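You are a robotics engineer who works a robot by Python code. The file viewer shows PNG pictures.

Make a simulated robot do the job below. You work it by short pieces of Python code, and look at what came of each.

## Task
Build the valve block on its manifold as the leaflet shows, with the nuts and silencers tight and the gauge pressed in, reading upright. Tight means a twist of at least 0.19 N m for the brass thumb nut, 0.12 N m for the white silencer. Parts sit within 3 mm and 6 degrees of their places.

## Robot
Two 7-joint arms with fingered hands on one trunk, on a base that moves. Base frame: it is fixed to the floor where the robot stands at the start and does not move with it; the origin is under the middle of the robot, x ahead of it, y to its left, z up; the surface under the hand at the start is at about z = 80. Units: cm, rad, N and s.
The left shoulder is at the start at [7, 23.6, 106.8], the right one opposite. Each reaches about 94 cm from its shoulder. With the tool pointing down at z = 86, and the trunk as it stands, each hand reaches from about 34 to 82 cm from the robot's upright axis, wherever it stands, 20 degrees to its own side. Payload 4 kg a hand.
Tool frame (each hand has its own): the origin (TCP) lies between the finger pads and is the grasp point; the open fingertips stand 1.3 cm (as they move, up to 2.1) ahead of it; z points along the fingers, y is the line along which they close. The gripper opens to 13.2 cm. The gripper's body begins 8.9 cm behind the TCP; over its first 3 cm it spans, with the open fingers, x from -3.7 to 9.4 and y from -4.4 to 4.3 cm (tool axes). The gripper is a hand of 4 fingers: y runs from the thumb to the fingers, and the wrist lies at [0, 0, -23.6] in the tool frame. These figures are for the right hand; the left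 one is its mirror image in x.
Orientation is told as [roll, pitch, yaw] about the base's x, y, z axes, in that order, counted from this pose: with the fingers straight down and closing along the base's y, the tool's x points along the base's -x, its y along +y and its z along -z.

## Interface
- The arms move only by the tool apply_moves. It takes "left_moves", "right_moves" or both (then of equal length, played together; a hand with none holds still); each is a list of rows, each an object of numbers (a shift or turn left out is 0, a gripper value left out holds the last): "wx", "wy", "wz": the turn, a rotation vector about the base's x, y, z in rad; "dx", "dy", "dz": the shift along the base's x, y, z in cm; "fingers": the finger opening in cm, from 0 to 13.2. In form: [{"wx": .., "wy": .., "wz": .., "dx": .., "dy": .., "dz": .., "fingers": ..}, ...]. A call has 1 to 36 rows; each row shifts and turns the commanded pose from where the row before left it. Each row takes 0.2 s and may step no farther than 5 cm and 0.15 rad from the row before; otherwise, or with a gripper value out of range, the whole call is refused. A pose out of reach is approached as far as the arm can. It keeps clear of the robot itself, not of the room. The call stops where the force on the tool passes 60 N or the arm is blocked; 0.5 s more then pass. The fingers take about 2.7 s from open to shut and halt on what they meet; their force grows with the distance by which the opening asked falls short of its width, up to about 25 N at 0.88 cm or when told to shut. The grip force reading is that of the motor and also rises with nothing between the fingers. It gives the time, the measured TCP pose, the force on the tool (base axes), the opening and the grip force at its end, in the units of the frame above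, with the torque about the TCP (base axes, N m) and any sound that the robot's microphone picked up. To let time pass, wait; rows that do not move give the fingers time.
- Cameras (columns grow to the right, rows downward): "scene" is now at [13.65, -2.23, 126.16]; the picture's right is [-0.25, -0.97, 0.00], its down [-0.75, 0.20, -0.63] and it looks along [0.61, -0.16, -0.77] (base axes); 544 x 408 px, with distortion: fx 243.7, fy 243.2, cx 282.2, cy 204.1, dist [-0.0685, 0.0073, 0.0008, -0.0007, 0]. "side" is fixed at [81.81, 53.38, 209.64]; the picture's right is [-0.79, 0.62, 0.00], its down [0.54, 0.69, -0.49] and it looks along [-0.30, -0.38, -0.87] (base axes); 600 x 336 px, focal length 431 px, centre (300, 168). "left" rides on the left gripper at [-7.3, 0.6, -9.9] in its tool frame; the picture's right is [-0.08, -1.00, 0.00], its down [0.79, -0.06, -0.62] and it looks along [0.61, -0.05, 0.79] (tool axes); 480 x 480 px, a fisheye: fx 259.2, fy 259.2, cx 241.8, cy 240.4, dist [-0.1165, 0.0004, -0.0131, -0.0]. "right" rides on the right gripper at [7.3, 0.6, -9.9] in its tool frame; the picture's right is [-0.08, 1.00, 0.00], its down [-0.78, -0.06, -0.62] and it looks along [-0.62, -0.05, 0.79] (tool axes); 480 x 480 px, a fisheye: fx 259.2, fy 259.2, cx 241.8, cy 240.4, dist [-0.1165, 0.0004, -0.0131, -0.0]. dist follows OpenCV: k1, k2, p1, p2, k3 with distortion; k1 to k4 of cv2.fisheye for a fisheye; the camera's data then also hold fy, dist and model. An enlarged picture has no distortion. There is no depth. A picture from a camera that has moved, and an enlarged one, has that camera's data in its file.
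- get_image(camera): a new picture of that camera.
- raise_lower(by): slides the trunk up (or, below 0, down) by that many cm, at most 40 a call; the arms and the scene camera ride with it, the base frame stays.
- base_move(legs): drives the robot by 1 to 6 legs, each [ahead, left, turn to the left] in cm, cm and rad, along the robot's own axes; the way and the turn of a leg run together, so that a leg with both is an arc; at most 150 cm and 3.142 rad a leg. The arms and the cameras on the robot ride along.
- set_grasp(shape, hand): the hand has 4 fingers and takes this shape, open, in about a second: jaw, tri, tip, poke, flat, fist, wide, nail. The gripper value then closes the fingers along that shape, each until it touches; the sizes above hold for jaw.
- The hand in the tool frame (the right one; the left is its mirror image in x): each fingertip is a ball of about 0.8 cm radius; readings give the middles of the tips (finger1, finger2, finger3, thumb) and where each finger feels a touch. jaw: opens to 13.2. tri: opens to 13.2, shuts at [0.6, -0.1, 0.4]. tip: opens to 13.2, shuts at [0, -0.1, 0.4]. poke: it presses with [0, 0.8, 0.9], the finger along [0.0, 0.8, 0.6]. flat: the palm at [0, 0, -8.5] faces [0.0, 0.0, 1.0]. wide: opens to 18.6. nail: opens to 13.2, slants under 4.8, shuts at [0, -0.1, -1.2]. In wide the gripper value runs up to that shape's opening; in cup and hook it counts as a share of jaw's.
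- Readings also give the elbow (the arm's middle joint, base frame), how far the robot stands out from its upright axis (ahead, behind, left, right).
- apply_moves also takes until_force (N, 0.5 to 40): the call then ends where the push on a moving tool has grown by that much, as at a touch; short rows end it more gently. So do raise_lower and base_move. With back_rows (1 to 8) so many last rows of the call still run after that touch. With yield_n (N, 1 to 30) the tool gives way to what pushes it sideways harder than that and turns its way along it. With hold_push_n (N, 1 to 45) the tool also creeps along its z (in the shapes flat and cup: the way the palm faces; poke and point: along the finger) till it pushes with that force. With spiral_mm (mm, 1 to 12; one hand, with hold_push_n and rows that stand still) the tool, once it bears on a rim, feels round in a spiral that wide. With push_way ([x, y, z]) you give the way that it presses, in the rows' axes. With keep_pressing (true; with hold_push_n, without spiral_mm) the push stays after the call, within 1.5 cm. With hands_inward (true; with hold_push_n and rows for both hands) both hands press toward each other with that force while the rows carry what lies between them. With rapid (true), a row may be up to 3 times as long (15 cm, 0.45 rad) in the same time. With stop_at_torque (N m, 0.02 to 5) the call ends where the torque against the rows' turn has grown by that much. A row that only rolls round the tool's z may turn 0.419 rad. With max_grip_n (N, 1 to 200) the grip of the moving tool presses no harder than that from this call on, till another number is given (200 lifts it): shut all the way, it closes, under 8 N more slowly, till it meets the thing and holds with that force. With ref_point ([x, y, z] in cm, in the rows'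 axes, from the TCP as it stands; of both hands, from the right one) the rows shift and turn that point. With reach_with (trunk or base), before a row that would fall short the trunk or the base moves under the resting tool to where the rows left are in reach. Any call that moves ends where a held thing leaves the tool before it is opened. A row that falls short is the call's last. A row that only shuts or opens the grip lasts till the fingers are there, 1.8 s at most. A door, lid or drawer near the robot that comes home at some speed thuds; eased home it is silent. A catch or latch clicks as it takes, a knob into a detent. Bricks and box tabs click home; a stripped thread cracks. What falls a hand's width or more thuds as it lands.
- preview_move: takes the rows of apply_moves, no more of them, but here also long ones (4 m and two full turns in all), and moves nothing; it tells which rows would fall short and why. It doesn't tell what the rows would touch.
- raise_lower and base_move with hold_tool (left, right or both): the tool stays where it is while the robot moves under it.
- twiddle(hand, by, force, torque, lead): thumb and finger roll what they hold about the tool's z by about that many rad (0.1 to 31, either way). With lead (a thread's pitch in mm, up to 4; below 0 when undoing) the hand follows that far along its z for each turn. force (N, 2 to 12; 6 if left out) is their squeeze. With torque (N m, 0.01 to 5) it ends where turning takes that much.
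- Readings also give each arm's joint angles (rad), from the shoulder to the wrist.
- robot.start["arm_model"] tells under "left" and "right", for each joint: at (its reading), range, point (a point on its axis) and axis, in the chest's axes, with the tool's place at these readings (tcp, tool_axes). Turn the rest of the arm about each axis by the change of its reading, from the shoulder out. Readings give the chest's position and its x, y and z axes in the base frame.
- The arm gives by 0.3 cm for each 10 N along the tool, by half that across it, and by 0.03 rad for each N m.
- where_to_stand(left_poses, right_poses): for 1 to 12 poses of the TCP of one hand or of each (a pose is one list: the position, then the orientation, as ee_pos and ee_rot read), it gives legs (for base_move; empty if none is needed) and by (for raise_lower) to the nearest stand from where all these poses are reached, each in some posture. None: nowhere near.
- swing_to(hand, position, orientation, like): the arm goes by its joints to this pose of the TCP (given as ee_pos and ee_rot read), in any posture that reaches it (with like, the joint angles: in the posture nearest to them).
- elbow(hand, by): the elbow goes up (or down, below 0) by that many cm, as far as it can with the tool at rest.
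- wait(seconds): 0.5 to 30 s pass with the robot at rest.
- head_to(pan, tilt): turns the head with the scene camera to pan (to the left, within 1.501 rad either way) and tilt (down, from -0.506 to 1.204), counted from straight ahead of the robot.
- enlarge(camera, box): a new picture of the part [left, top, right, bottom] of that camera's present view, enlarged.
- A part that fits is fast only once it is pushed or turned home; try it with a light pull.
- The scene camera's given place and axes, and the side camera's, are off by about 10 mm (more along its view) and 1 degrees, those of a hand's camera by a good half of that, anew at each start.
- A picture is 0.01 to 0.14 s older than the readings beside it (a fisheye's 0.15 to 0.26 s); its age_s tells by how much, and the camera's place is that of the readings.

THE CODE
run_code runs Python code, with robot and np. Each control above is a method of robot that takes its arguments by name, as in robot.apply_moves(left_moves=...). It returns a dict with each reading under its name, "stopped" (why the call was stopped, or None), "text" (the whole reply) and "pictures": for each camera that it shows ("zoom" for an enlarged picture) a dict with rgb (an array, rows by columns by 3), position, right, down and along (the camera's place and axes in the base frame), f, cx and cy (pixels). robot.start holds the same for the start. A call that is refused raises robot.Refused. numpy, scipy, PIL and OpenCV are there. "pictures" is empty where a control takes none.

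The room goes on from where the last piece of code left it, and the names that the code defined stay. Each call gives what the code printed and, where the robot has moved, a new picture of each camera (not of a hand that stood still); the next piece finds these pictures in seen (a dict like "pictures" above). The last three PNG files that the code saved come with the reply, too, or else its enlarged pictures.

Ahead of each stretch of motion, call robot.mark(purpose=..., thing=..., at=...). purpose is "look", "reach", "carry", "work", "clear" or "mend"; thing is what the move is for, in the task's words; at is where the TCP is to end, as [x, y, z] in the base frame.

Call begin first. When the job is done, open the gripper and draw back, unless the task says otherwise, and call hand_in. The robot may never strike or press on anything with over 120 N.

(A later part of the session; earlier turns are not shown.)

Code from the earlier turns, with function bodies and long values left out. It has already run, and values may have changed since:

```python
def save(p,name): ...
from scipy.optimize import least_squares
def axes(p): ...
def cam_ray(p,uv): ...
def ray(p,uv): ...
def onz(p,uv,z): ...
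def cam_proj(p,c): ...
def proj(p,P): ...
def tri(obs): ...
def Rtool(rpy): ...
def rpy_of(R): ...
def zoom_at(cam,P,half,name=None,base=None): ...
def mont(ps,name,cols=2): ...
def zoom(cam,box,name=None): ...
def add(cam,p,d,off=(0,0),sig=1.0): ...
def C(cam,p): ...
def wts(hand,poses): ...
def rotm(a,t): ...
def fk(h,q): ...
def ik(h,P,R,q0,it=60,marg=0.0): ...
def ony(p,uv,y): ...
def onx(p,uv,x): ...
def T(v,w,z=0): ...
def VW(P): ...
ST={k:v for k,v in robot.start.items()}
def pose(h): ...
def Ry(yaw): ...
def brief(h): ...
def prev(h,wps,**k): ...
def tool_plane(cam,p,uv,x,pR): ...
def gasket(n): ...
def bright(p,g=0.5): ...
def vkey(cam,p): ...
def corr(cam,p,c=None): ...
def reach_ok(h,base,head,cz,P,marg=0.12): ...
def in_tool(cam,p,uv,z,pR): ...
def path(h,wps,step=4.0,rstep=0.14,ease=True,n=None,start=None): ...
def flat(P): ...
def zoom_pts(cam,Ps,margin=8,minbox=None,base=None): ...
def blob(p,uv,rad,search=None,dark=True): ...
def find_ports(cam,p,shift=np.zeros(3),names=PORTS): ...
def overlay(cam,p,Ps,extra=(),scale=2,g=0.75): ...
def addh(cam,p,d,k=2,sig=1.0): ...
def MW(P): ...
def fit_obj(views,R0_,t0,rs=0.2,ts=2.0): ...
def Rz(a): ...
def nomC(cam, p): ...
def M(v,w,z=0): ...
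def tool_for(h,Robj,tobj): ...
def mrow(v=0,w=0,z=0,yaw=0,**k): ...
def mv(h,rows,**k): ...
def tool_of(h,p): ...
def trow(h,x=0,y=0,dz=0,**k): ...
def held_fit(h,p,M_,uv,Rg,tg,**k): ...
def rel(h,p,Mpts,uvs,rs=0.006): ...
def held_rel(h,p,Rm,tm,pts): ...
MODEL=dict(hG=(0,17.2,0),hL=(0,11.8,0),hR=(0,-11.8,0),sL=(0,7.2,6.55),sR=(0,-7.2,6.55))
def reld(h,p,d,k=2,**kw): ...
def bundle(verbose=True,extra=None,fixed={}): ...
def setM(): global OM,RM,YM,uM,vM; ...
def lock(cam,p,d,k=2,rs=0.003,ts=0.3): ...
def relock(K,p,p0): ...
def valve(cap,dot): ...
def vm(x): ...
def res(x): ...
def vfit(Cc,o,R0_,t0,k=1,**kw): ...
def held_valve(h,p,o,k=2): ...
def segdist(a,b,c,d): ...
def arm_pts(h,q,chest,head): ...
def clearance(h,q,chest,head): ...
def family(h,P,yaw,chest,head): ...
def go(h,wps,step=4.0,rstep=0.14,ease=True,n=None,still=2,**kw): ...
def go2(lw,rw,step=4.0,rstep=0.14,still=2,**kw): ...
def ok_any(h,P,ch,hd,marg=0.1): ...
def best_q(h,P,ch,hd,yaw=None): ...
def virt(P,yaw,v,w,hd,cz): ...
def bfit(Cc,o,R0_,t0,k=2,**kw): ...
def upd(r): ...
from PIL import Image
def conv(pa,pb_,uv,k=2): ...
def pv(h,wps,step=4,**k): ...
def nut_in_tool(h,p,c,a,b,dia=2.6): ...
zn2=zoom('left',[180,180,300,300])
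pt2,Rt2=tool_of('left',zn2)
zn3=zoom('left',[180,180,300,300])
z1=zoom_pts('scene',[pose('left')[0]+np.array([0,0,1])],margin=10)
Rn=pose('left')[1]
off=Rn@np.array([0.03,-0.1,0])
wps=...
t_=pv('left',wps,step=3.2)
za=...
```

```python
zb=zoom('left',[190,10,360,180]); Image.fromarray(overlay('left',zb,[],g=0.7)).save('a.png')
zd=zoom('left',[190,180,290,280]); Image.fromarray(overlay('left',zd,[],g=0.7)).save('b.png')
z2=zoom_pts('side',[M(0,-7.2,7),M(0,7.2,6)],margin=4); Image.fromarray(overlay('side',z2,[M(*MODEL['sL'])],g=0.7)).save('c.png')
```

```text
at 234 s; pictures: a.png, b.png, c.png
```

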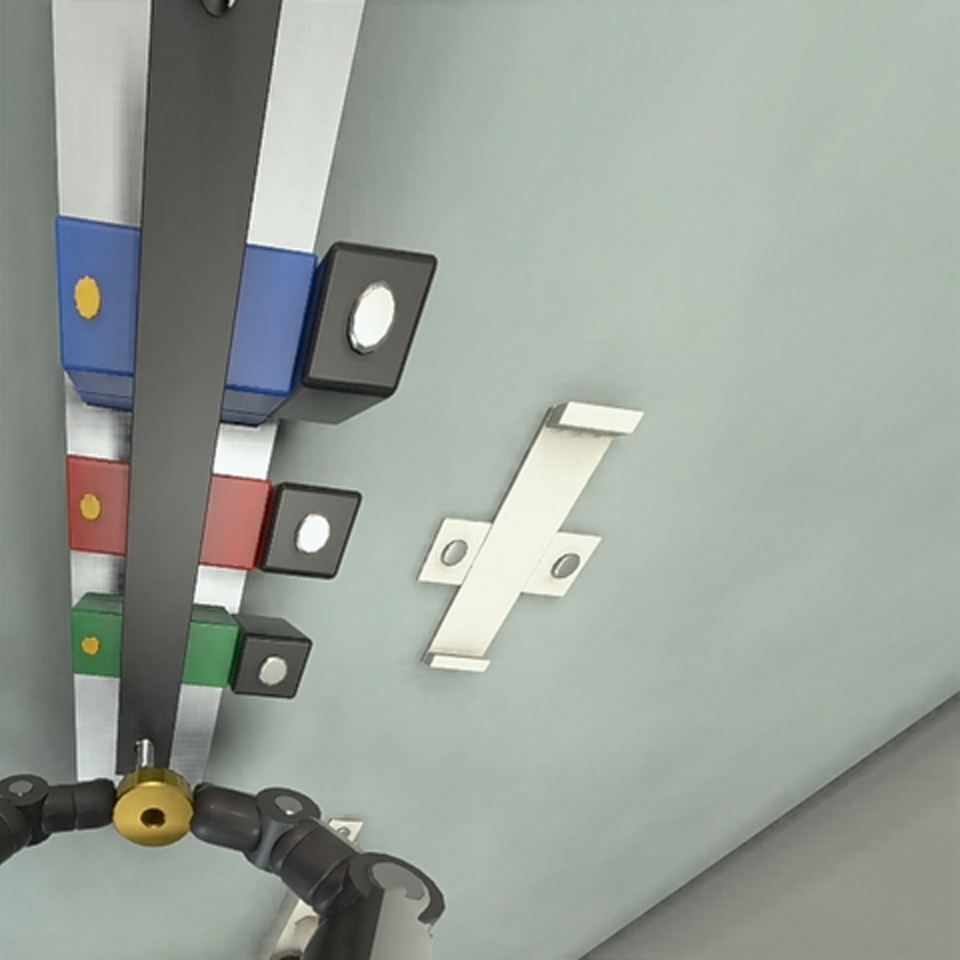

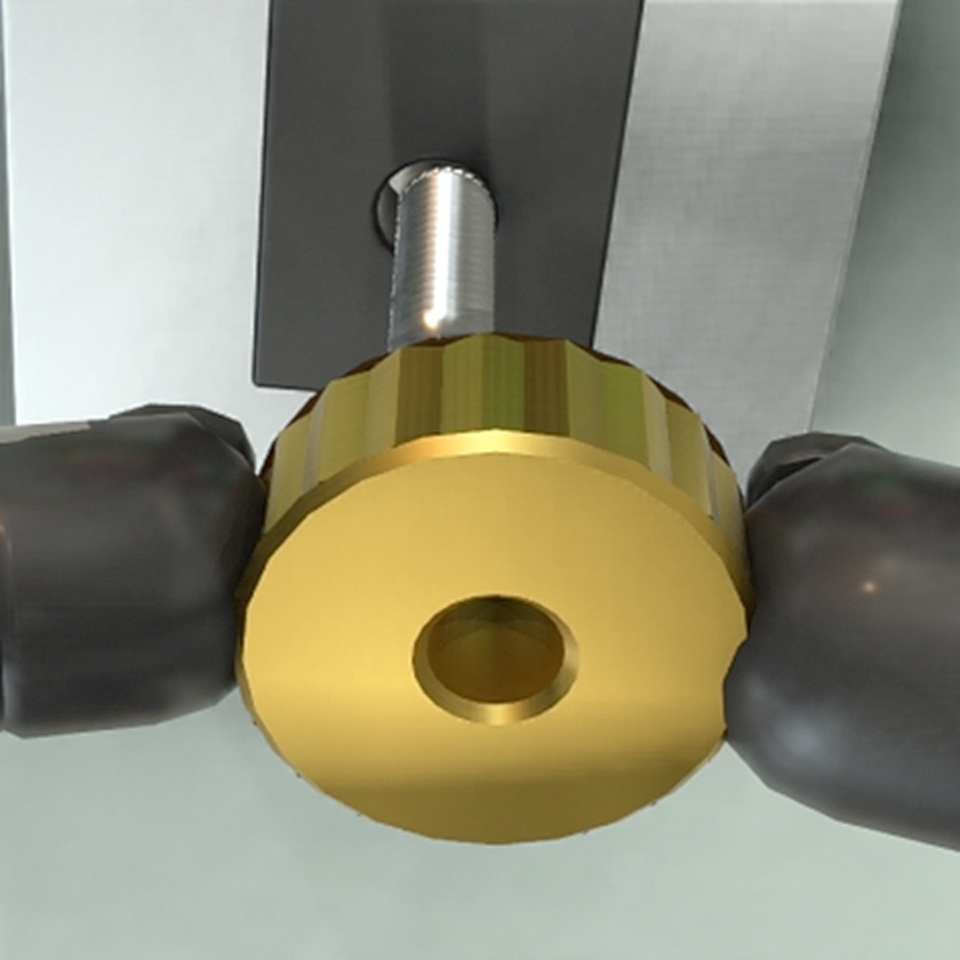

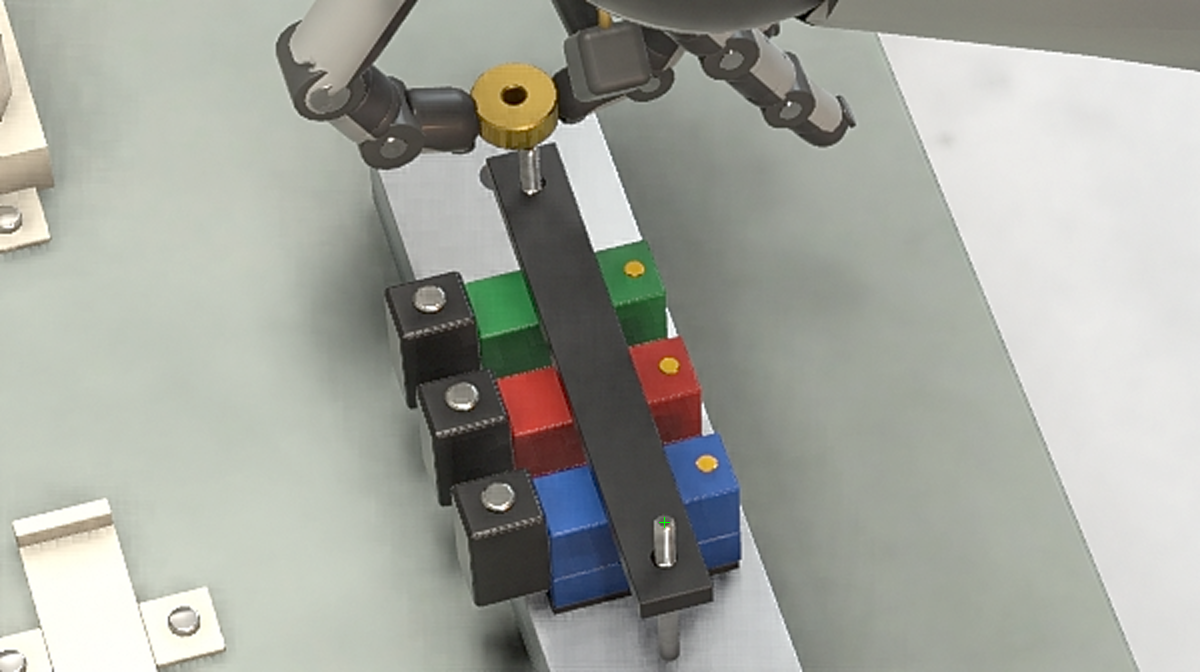

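```python
VD={c+k:(v,w,z) for c,w in zip('brg',(3.8,0,-3.8)) for k,v,z in (('d',-2.22,3.96),('c',4.11,5.0))}
MODEL.update(VD); MODEL['bR']=(0,-7.2,4.65); MODEL['bL']=(0,7.2,4.65)
dd={'gd':(244,300),'gc':(777,373),'rd':conv(zb,za,(90,506)),'rc':conv(zb,za,(313,533)),'bd':conv(zb,za,(87,298)),'bc':conv(zb,za,(374,316)),'bR':conv(zd,za,(447,207))}
KL=lock('left',za,dd,rs=0.01)
KD=relock(KL,zd,za)
def nut_locked(K,c,a,b,dia=2.6):
    o,dc=ray(K,np.array(c)/2); _,da=ray(K,np.array(a)/2); _,db=ray(K,np.array(b)/2)
    ang=np.arccos(da@db/np.linalg.norm(da)/np.linalg.norm(db)); return o+dc/np.linalg.norm(dc)*(dia/2/np.sin(ang/2)-0.04)
print(nut_locked(KD,(497,658),(233,638),(754,640)),nut_in_tool('left',zd,(497,658),(233,638),(754,640)))
print('stud',proj(KD,np.array([0,-7.2,4.65]))*2,proj(KD,np.array([0,-7.2,6.0]))*2)
KSd=lock('side',z2,{'gd':(634,269),'rd':(669,366),'bd':(707,463),'gc':(429,298),'rc':(462,396),'bc':(498,496),'sL':(665,523)})
print(tri([(KD,np.array([497,658])/2),(KSd,np.array([514,95])/2)]), onz(KSd,np.array([514,95])/2,8.75))
```

```text
left lock rms 0.99 [ 0.005  0.007 -0.001  0.345 -0.27   0.171]
[ 0.388 -7.617  8.626] [ 0.153 -0.177 -1.371]
stud [445.811 200.232] [440.051 311.183]
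side lock rms 0.52 [ 0.001 -0.001 -0.001 -0.001 -0.074  0.041]
(array([ 0.344, -7.146,  9.11 ]), [np.float64(0.06533718508005418), np.float64(0.06533718508004704)]) [ 0.275 -7.367  8.75 ]
at 234 s; pictures: none, as the robot has not moved
```

```python
zr2=zoom_pts('right',[M(0,-7.2,9),M(0,-7.2,0),M(0,-14.5,0)],margin=10)
Image.fromarray(overlay('right',zr2,[M(*MODEL[n]) for n in ['sR','hR','cFR','cNR','gc','gd']],g=0.7)).save('a.png')
```

```text
at 234 s; pictures: a.png
```

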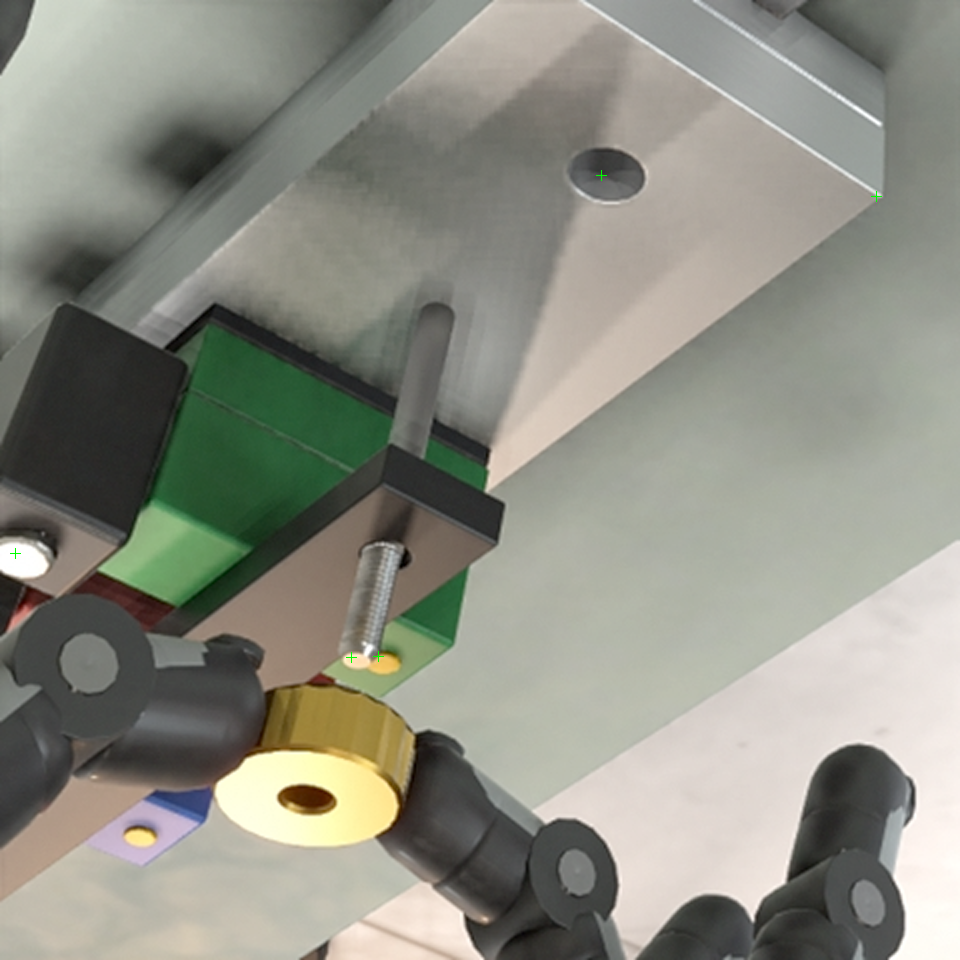

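```python
dR={'hR':(607,176),'cNR':(884,195),'sR':(357,660),(0,-7.2,0):(436,317),'gd':(383,663),'gc':(22,558),'bd':(140,837)}
KR=lock('right',zr2,dR,rs=0.01)
print(proj(KR,np.array(MODEL['sR']))*2)
for obs in ([(KD,(497,658)),(KR,(306,799))],[(KSd,(514,95)),(KR,(306,799))],[(KD,(497,658)),(KSd,(514,95)),(KR,(306,799))]):
    print(tri([(k,np.array(u)/2) for k,u in obs]))
print(nut_locked(KR,(306,799),(215,795),(402,795)))
```

```text
right lock rms 0.64 [-0.004  0.001 -0.002 -0.009  0.21  -0.002]
[357.94  660.681]
(array([ 0.376, -7.377,  8.92 ]), [np.float64(0.008633641456409753), np.float64(0.008633641456412476)])
(array([ 0.312, -7.267,  8.856]), [np.float64(0.017757421763938134), np.float64(0.01775742176394017)])
(array([ 0.34 , -7.32 ,  8.893]), [np.float64(0.07043697348103248), np.float64(0.07207247447653144), np.float64(0.018850068883484027)])
[-0.349 -5.921  8.024]
at 234 s; pictures: none, as the robot has not moved
```

```python
r=mv('left',[mrow(-0.2,0.07,-0.4),mrow(-0.15,0.06,-0.45),{},{}])
zd=zoom('left',[190,180,290,280]); Image.fromarray(overlay('left',zd,[],g=0.7)).save('b.png')
zr2=zoom_pts('right',[M(0,-7.2,9),M(0,-7.2,0),M(0,-14.5,0)],margin=10); Image.fromarray(overlay('right',zr2,[],g=0.7)).save('a.png')
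z2=zoom_pts('side',[M(0,-7.2,7),M(0,7.2,6)],margin=4); Image.fromarray(overlay('side',z2,[],g=0.7)).save('c.png')
```

```text
left pos [24.14, -32.28, 89.42] rot [0.002, -0.005, 1.204] F [-0.3, 0.5, -0.5] T [-0.01, -0.02, 0.02] open 2.0 grip 6.0 | stopped: None
at 234 s; pictures: scene, left, side, b.png, a.png, c.png
```

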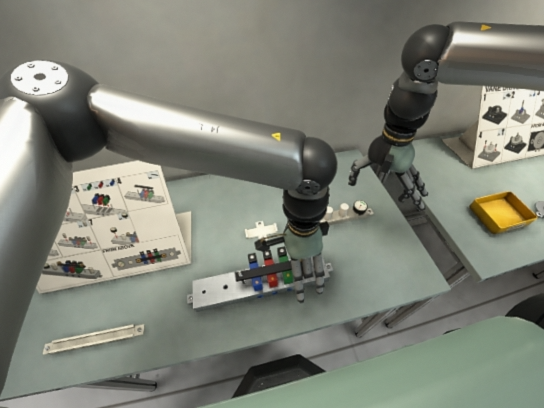

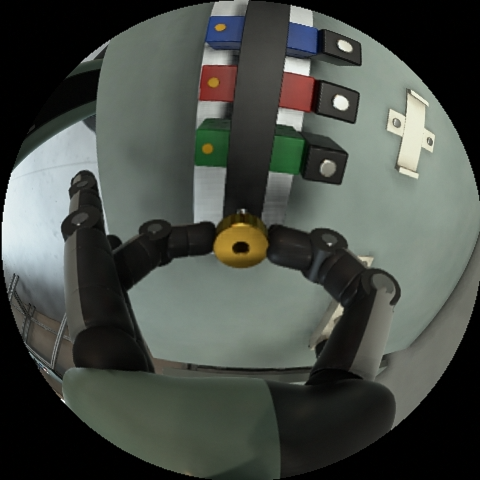

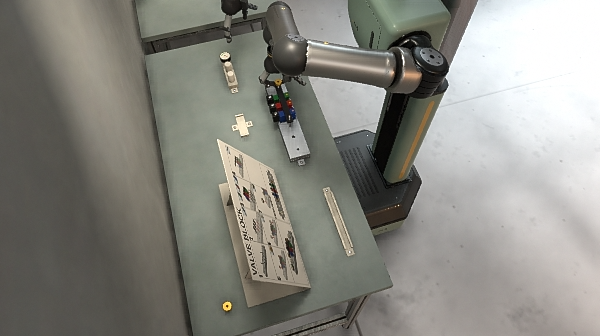

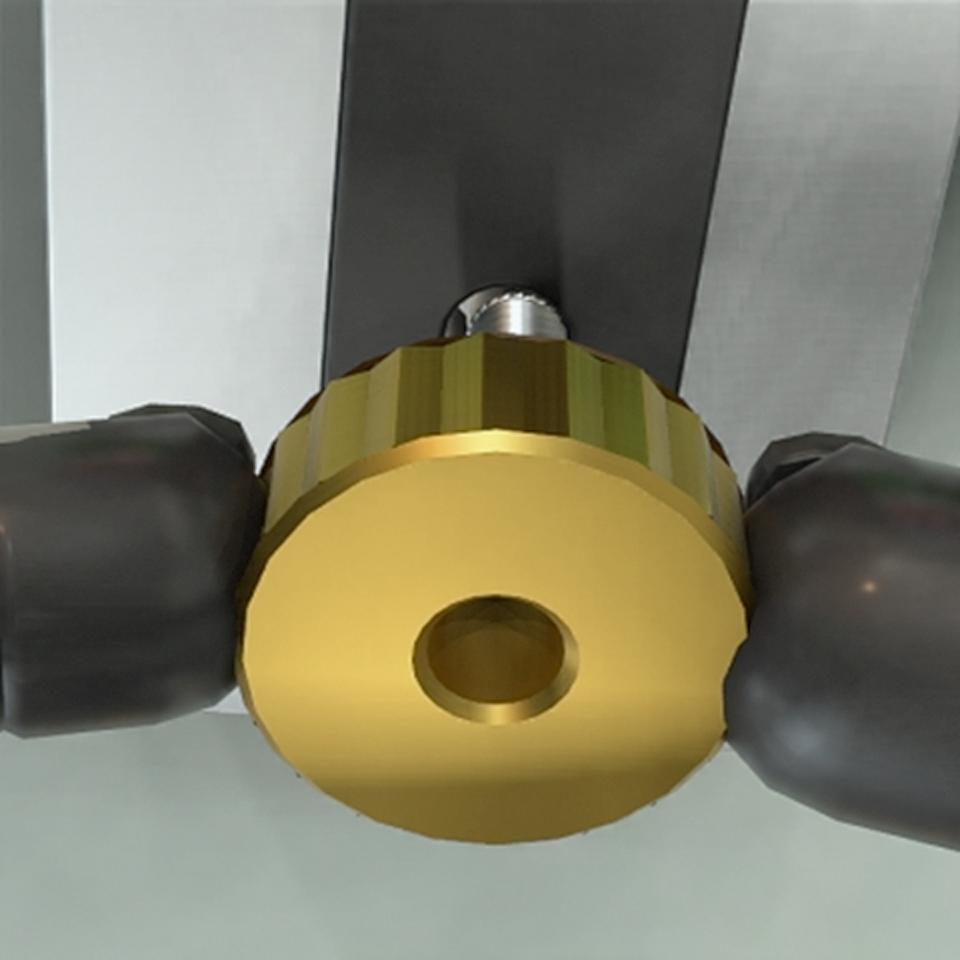

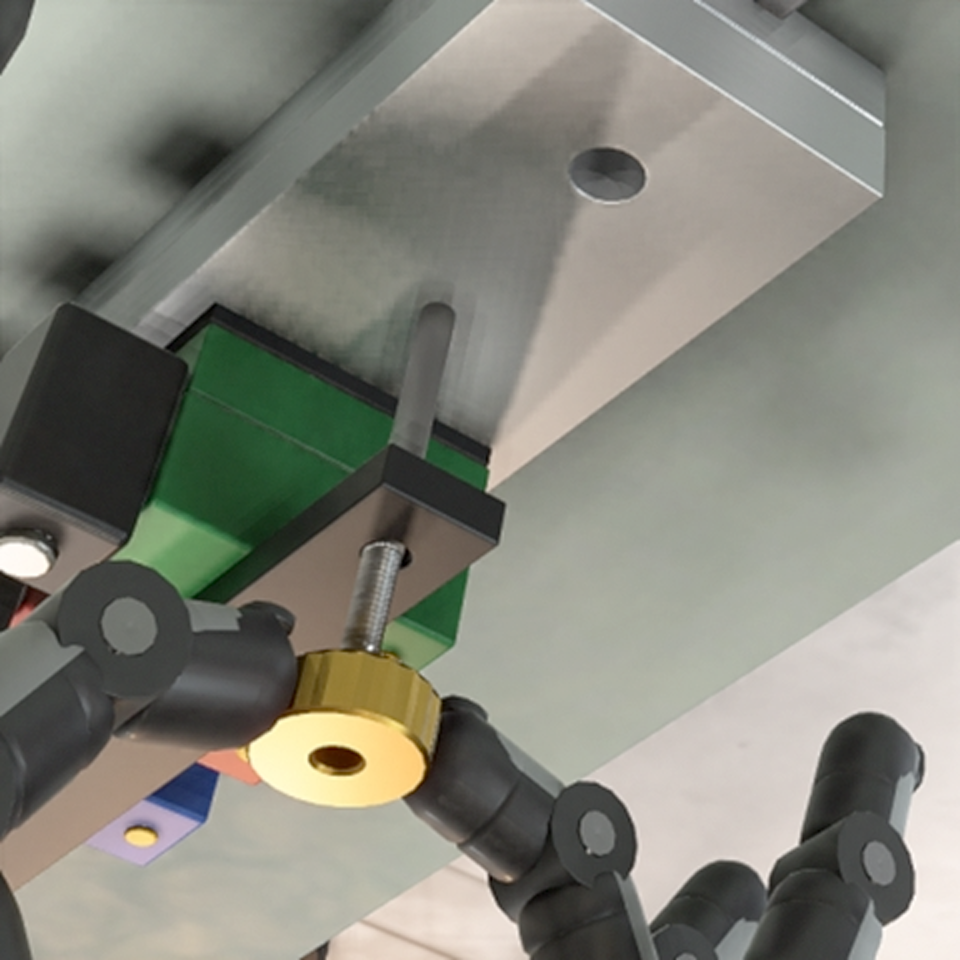

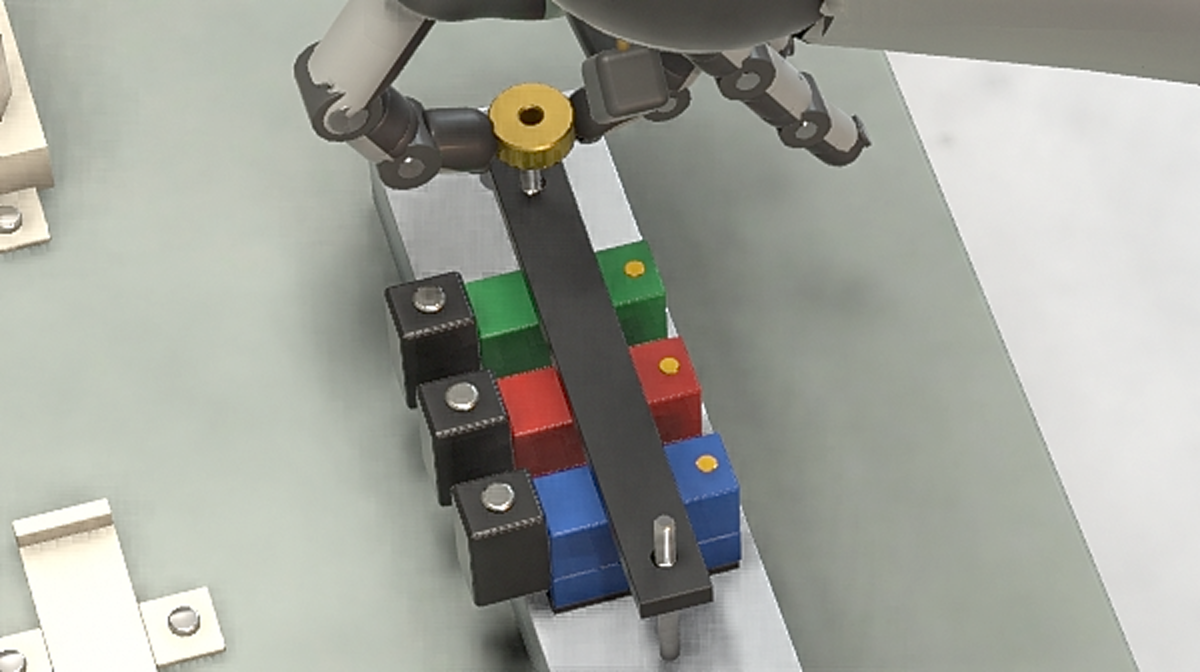

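```python
print(tri([(KSd,np.array([531,115])/2),(KR,np.array([337,760])/2)]))
for z in (7.9,8.0,8.1,8.2): print(z,onz(KR,np.array([337,760])/2,z),onz(KSd,np.array([531,115])/2,z))
print(proj(KSd,np.array([0,-7.2,4.9]))*2)
```

```text
(array([-0.113, -7.08 ,  8.03 ]), [np.float64(0.01996689046675858), np.float64(0.019966890466751663)])
7.9 [-0.193 -6.884  7.9  ] [-0.157 -7.2    7.9  ]
8.0 [-0.113 -7.04   8.   ] [-0.138 -7.116  8.   ]
8.1 [-0.032 -7.196  8.1  ] [-0.119 -7.032  8.1  ]
8.2 [ 0.048 -7.352  8.2  ] [-0.1   -6.947  8.2  ]
[530.695 182.484]
at 234 s; pictures: none, as the robot has not moved
```

```python
r=mv('left',[mrow(0.09,-0.07,-0.1)]+[mrow(0,0,-0.1)]*9,until_force=2)
print(ST['left_fingertips'],ST.get('left_touch'),MW(pose('left')[0]))
zd=zoom('left',[190,180,290,280]); Image.fromarray(overlay('left',zd,[],g=0.7)).save('b.png')
zr2=zoom_pts('right',[M(0,-7.2,9),M(0,-7.2,0),M(0,-14.5,0)],margin=10); Image.fromarray(overlay('right',zr2,[],g=0.7)).save('a.png')
```

```text
left pos [24.14, -32.19, 89.15] rot [0.002, -0.005, 1.204] F [0.4, 1.3, 0.0] T [-0.02, 0.03, -0.03] open 2.04 grip 6.1 | stopped: stopped in row 4 (left hand): the force on the tool changed by as much as was asked; the commanded pose now lies on the row's line, as far along as the tool got
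[[-2.33, 8.7, 0.03], [0.02, 1.58, -1.13], [2.3, 7.82, 0.31], [0.0, -2.09, -1.2]] [None, [-0.04, 1.06, -1.05], None, [0.26, -1.31, -1.26]] [-0.449 -7.076  6.253]
at 236 s; pictures: scene, side, b.png, a.png
```

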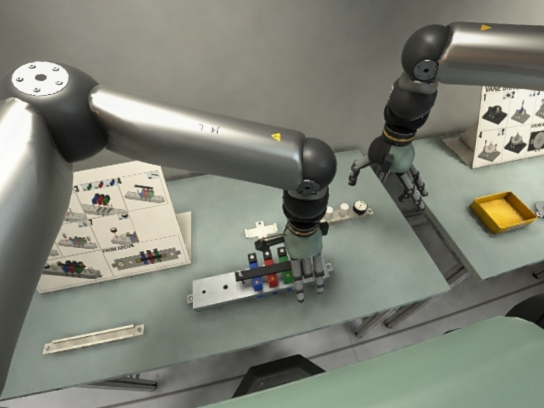

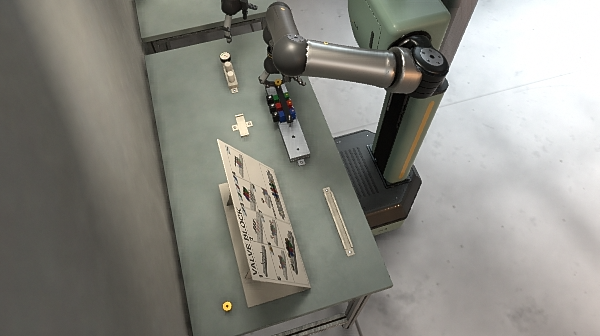

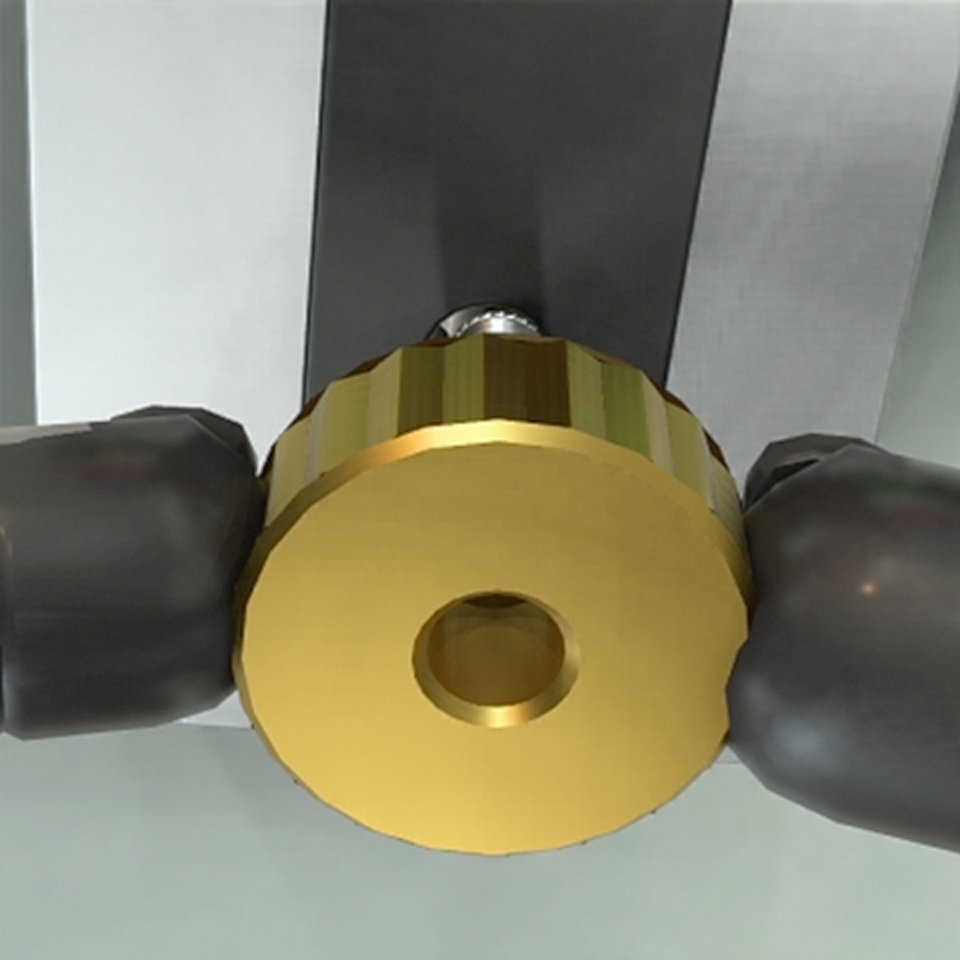

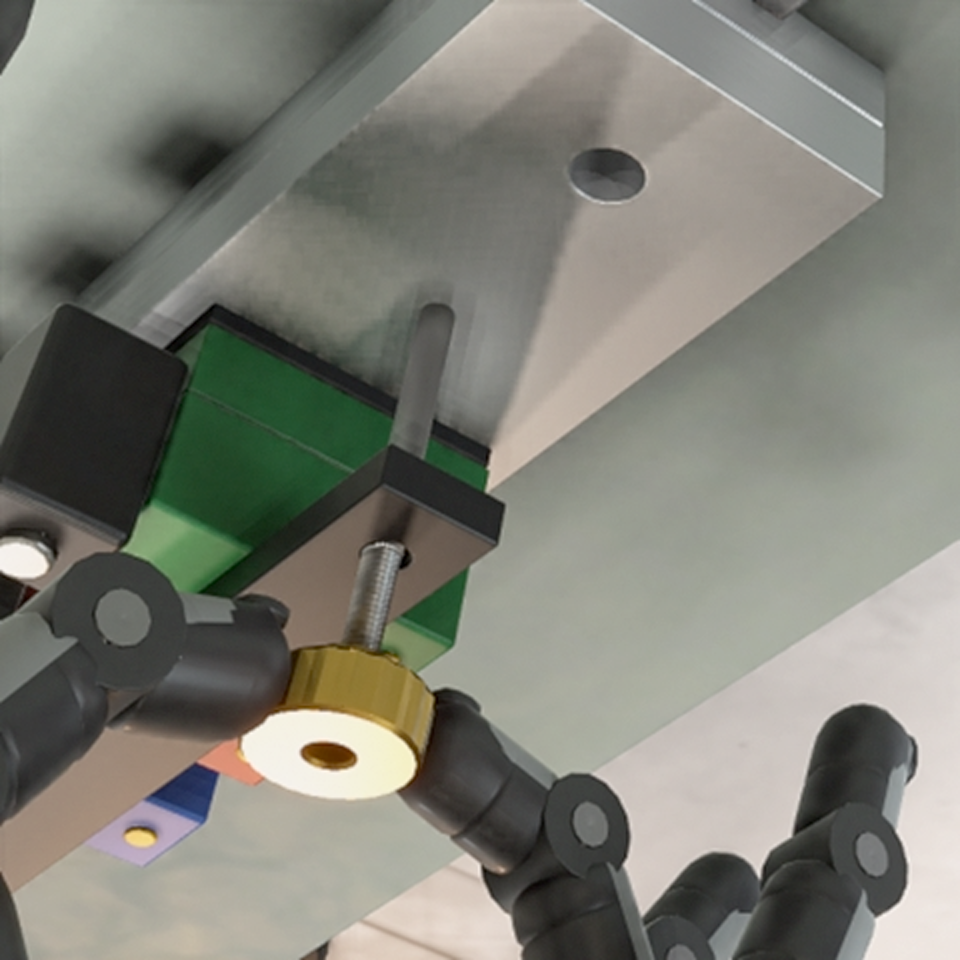

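```python
z2=zoom_pts('side',[M(0,-7.2,7),M(0,7.2,6)],margin=4); Image.fromarray(overlay('side',z2,[],g=0.7)).save('c.png')
za=zoom('left',[160,100,340,280]); Image.fromarray(overlay('left',za,[],g=0.7)).save('a.png')
zb=zoom('left',[190,10,360,180]); Image.fromarray(overlay('left',zb,[],g=0.7)).save('b.png')
for z in (7.7,7.8,7.9,8.0): print(z,onz(KR,np.array([328,754])/2,z))
```

```text
7.7 [-0.171 -6.617  7.7  ]
7.8 [-0.091 -6.773  7.8  ]
7.9 [-0.012 -6.929  7.9  ]
8.0 [ 0.068 -7.084  8.   ]
at 236 s; pictures: c.png, a.png, b.png
```

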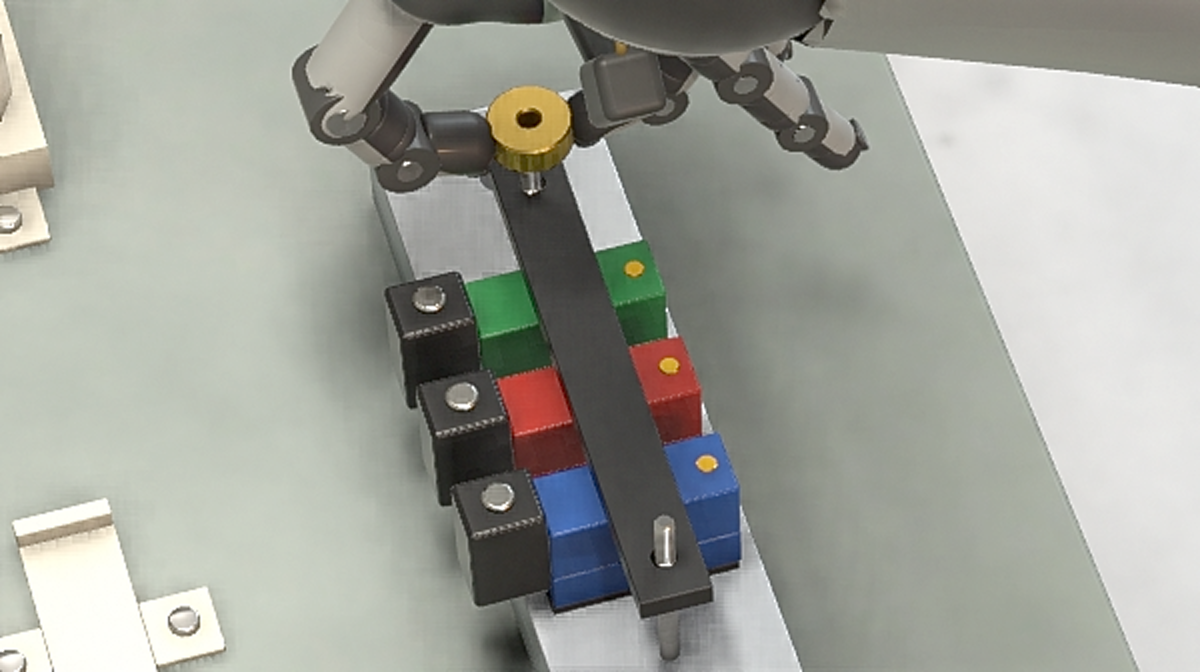

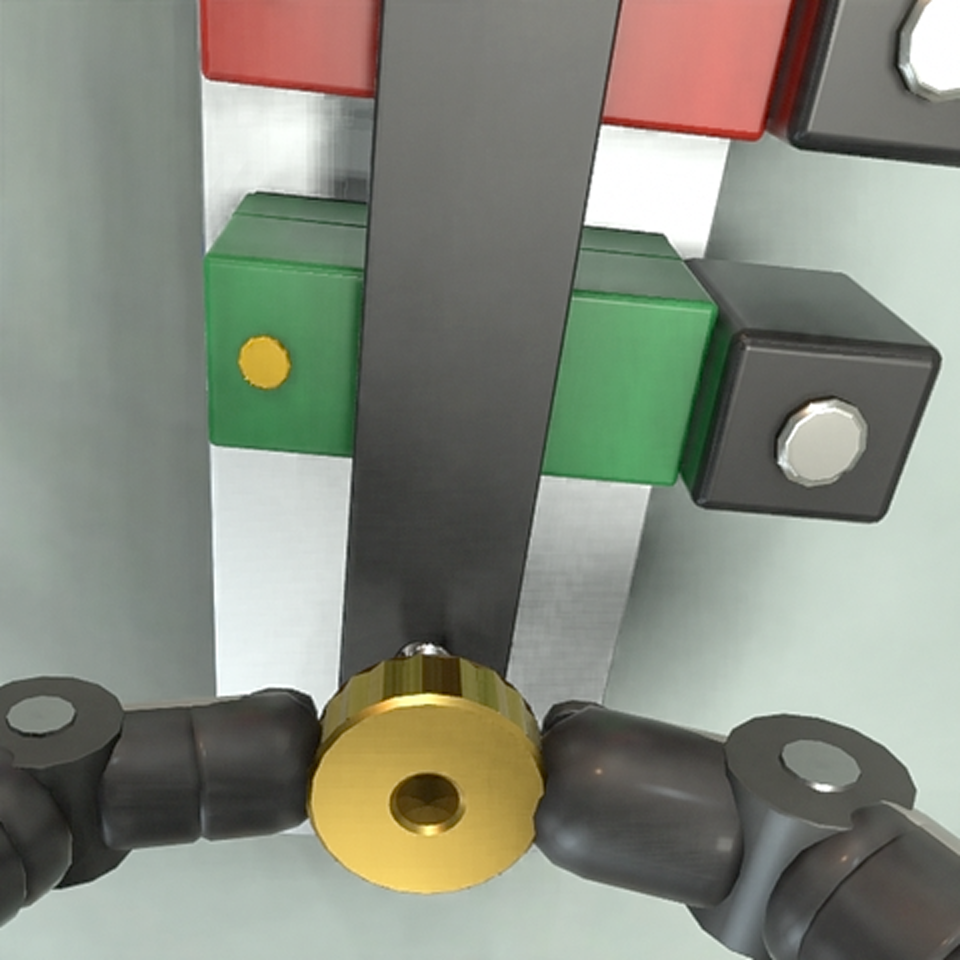

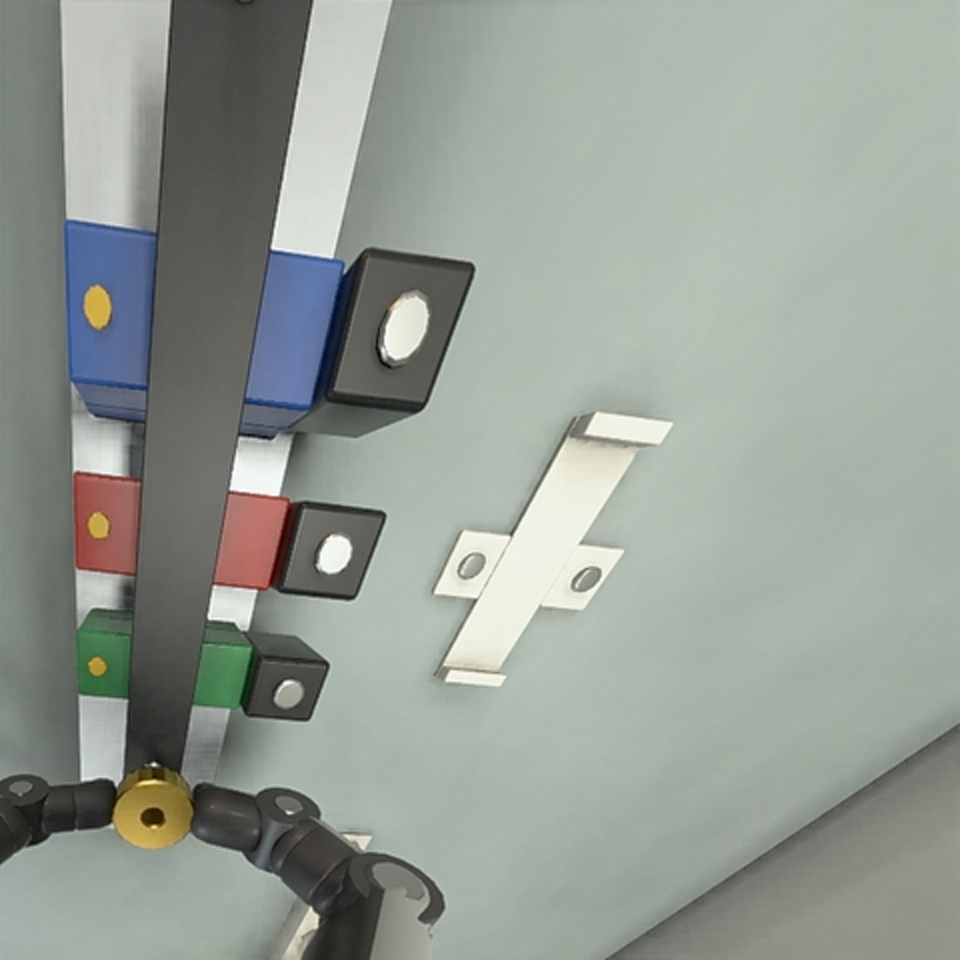

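```python
dd={'gd':(264,362),'gc':(822,442),'rd':conv(zb,za,(99,525)),'rc':conv(zb,za,(335,554)),'bd':conv(zb,za,(97,306)),'bc':conv(zb,za,(406,328))}
KL=lock('left',za,dd,rs=0.01); KD=relock(KL,zd,za)
for obs in ([(KD,(497,658)),(KR,(328,755))],[(KSd,(528,118)),(KR,(328,755))]):
    print(tri([(k,np.array(u)/2) for k,u in obs]))
print(proj(KD,np.array([[0,-7.2,4.65],[0,-6.9,4.65]]))*2)
def circ_fit(obs,c0,r0,n0=(0,0)):
    """obs: list of (locked cam, pixels, which circle) ; circle 0 = top face rim"""
    def res(x):
        nrm=np.array([x[3],x[4],1.]); nrm/=np.linalg.norm(nrm); out=[]
        for K,uvs,(ri,dz) in obs:
            c=x[:3]-dz*nrm
            for u in uvs:
                o_,d_=ray(K,np.array(u)/2); s_=((c-o_)@nrm)/(d_@nrm); out.append(np.linalg.norm(o_+s_*d_-c)-x[5+ri])
        return np.array(out)
    s_=least_squares(res,np.array([*c0,*n0,*r0])); return s_.x,np.sqrt((s_.fun**2).mean())
oD=[(497,443),(372,470),(290,540),(244,640),(268,735),(360,825),(490,855),(590,840),(660,805),(700,530),(620,470)]
oH=[(413,655),(581,655),(497,590),(497,727)]
oR=[(330,707),(283,712),(241,745),(270,785),(330,799),(385,793),(418,762),(385,720)]
print(circ_fit([(KD,oD,(0,0)),(KD,oH,(1,0)),(KR,oR,(0,0))],(0,-7.1,7.9),(1.22,0.41)))
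```

```text
left lock rms 0.95 [-0.002  0.    -0.001  0.142  0.061  0.08 ]
(array([-0.01 , -6.967,  7.939]), [np.float64(0.013148788774102233), np.float64(0.01314878877409977)])
(array([ 0.005, -7.028,  7.985]), [np.float64(0.030361630046025784), np.float64(0.03036163004602964)])
[[498.399 340.405]
 [503.001 297.307]]
(array([-0.013, -7.001,  7.94 , -0.028,  0.013,  1.25 ,  0.417]), np.float64(0.02066552784753765))
at 236 s; pictures: none, as the robot has not moved
```

```python
r=mv('left',[mrow(0.01,-0.09,0.1),mrow(0.0,-0.09,0.0),{}])
r=mv('left',[mrow(0,0,-0.1)]*9,until_force=2)
print(ST['left_fingertips'],ST.get('left_touch'),MW(pose('left')[0]))
zd=zoom('left',[190,180,290,280]); Image.fromarray(overlay('left',zd,[],g=0.7)).save('b.png')
zr2=zoom_pts('right',[M(0,-7.2,9),M(0,-7.2,0),M(0,-14.5,0)],margin=10); Image.fromarray(overlay('right',zr2,[],g=0.7)).save('a.png')
z2=zoom_pts('side',[M(0,-7.2,7),M(0,7.2,6)],margin=4); Image.fromarray(overlay('side',z2,[],g=0.7)).save('c.png')
```

```text
left pos [24.15, -32.38, 89.25] rot [0.002, -0.005, 1.204] F [0.3, 0.2, 0.7] T [-0.02, -0.01, 0.02] open 2.05 grip 5.9 | stopped: None
left pos [24.25, -32.35, 88.23] rot [0.002, -0.005, 1.204] F [-0.2, 0.8, 0.4] T [-0.04, 0.0, -0.03] open 2.05 grip 5.8 | stopped: None
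[[-2.33, 8.7, 0.03], [0.02, 1.58, -1.13], [2.3, 7.82, 0.31], [0.0, -2.09, -1.2]] [None, [-0.13, 1.11, -1.12], None, [0.12, -1.35, -1.26]] [-0.289 -7.185  5.333]
at 239 s; pictures: scene, left, side, b.png, a.png, c.png
```

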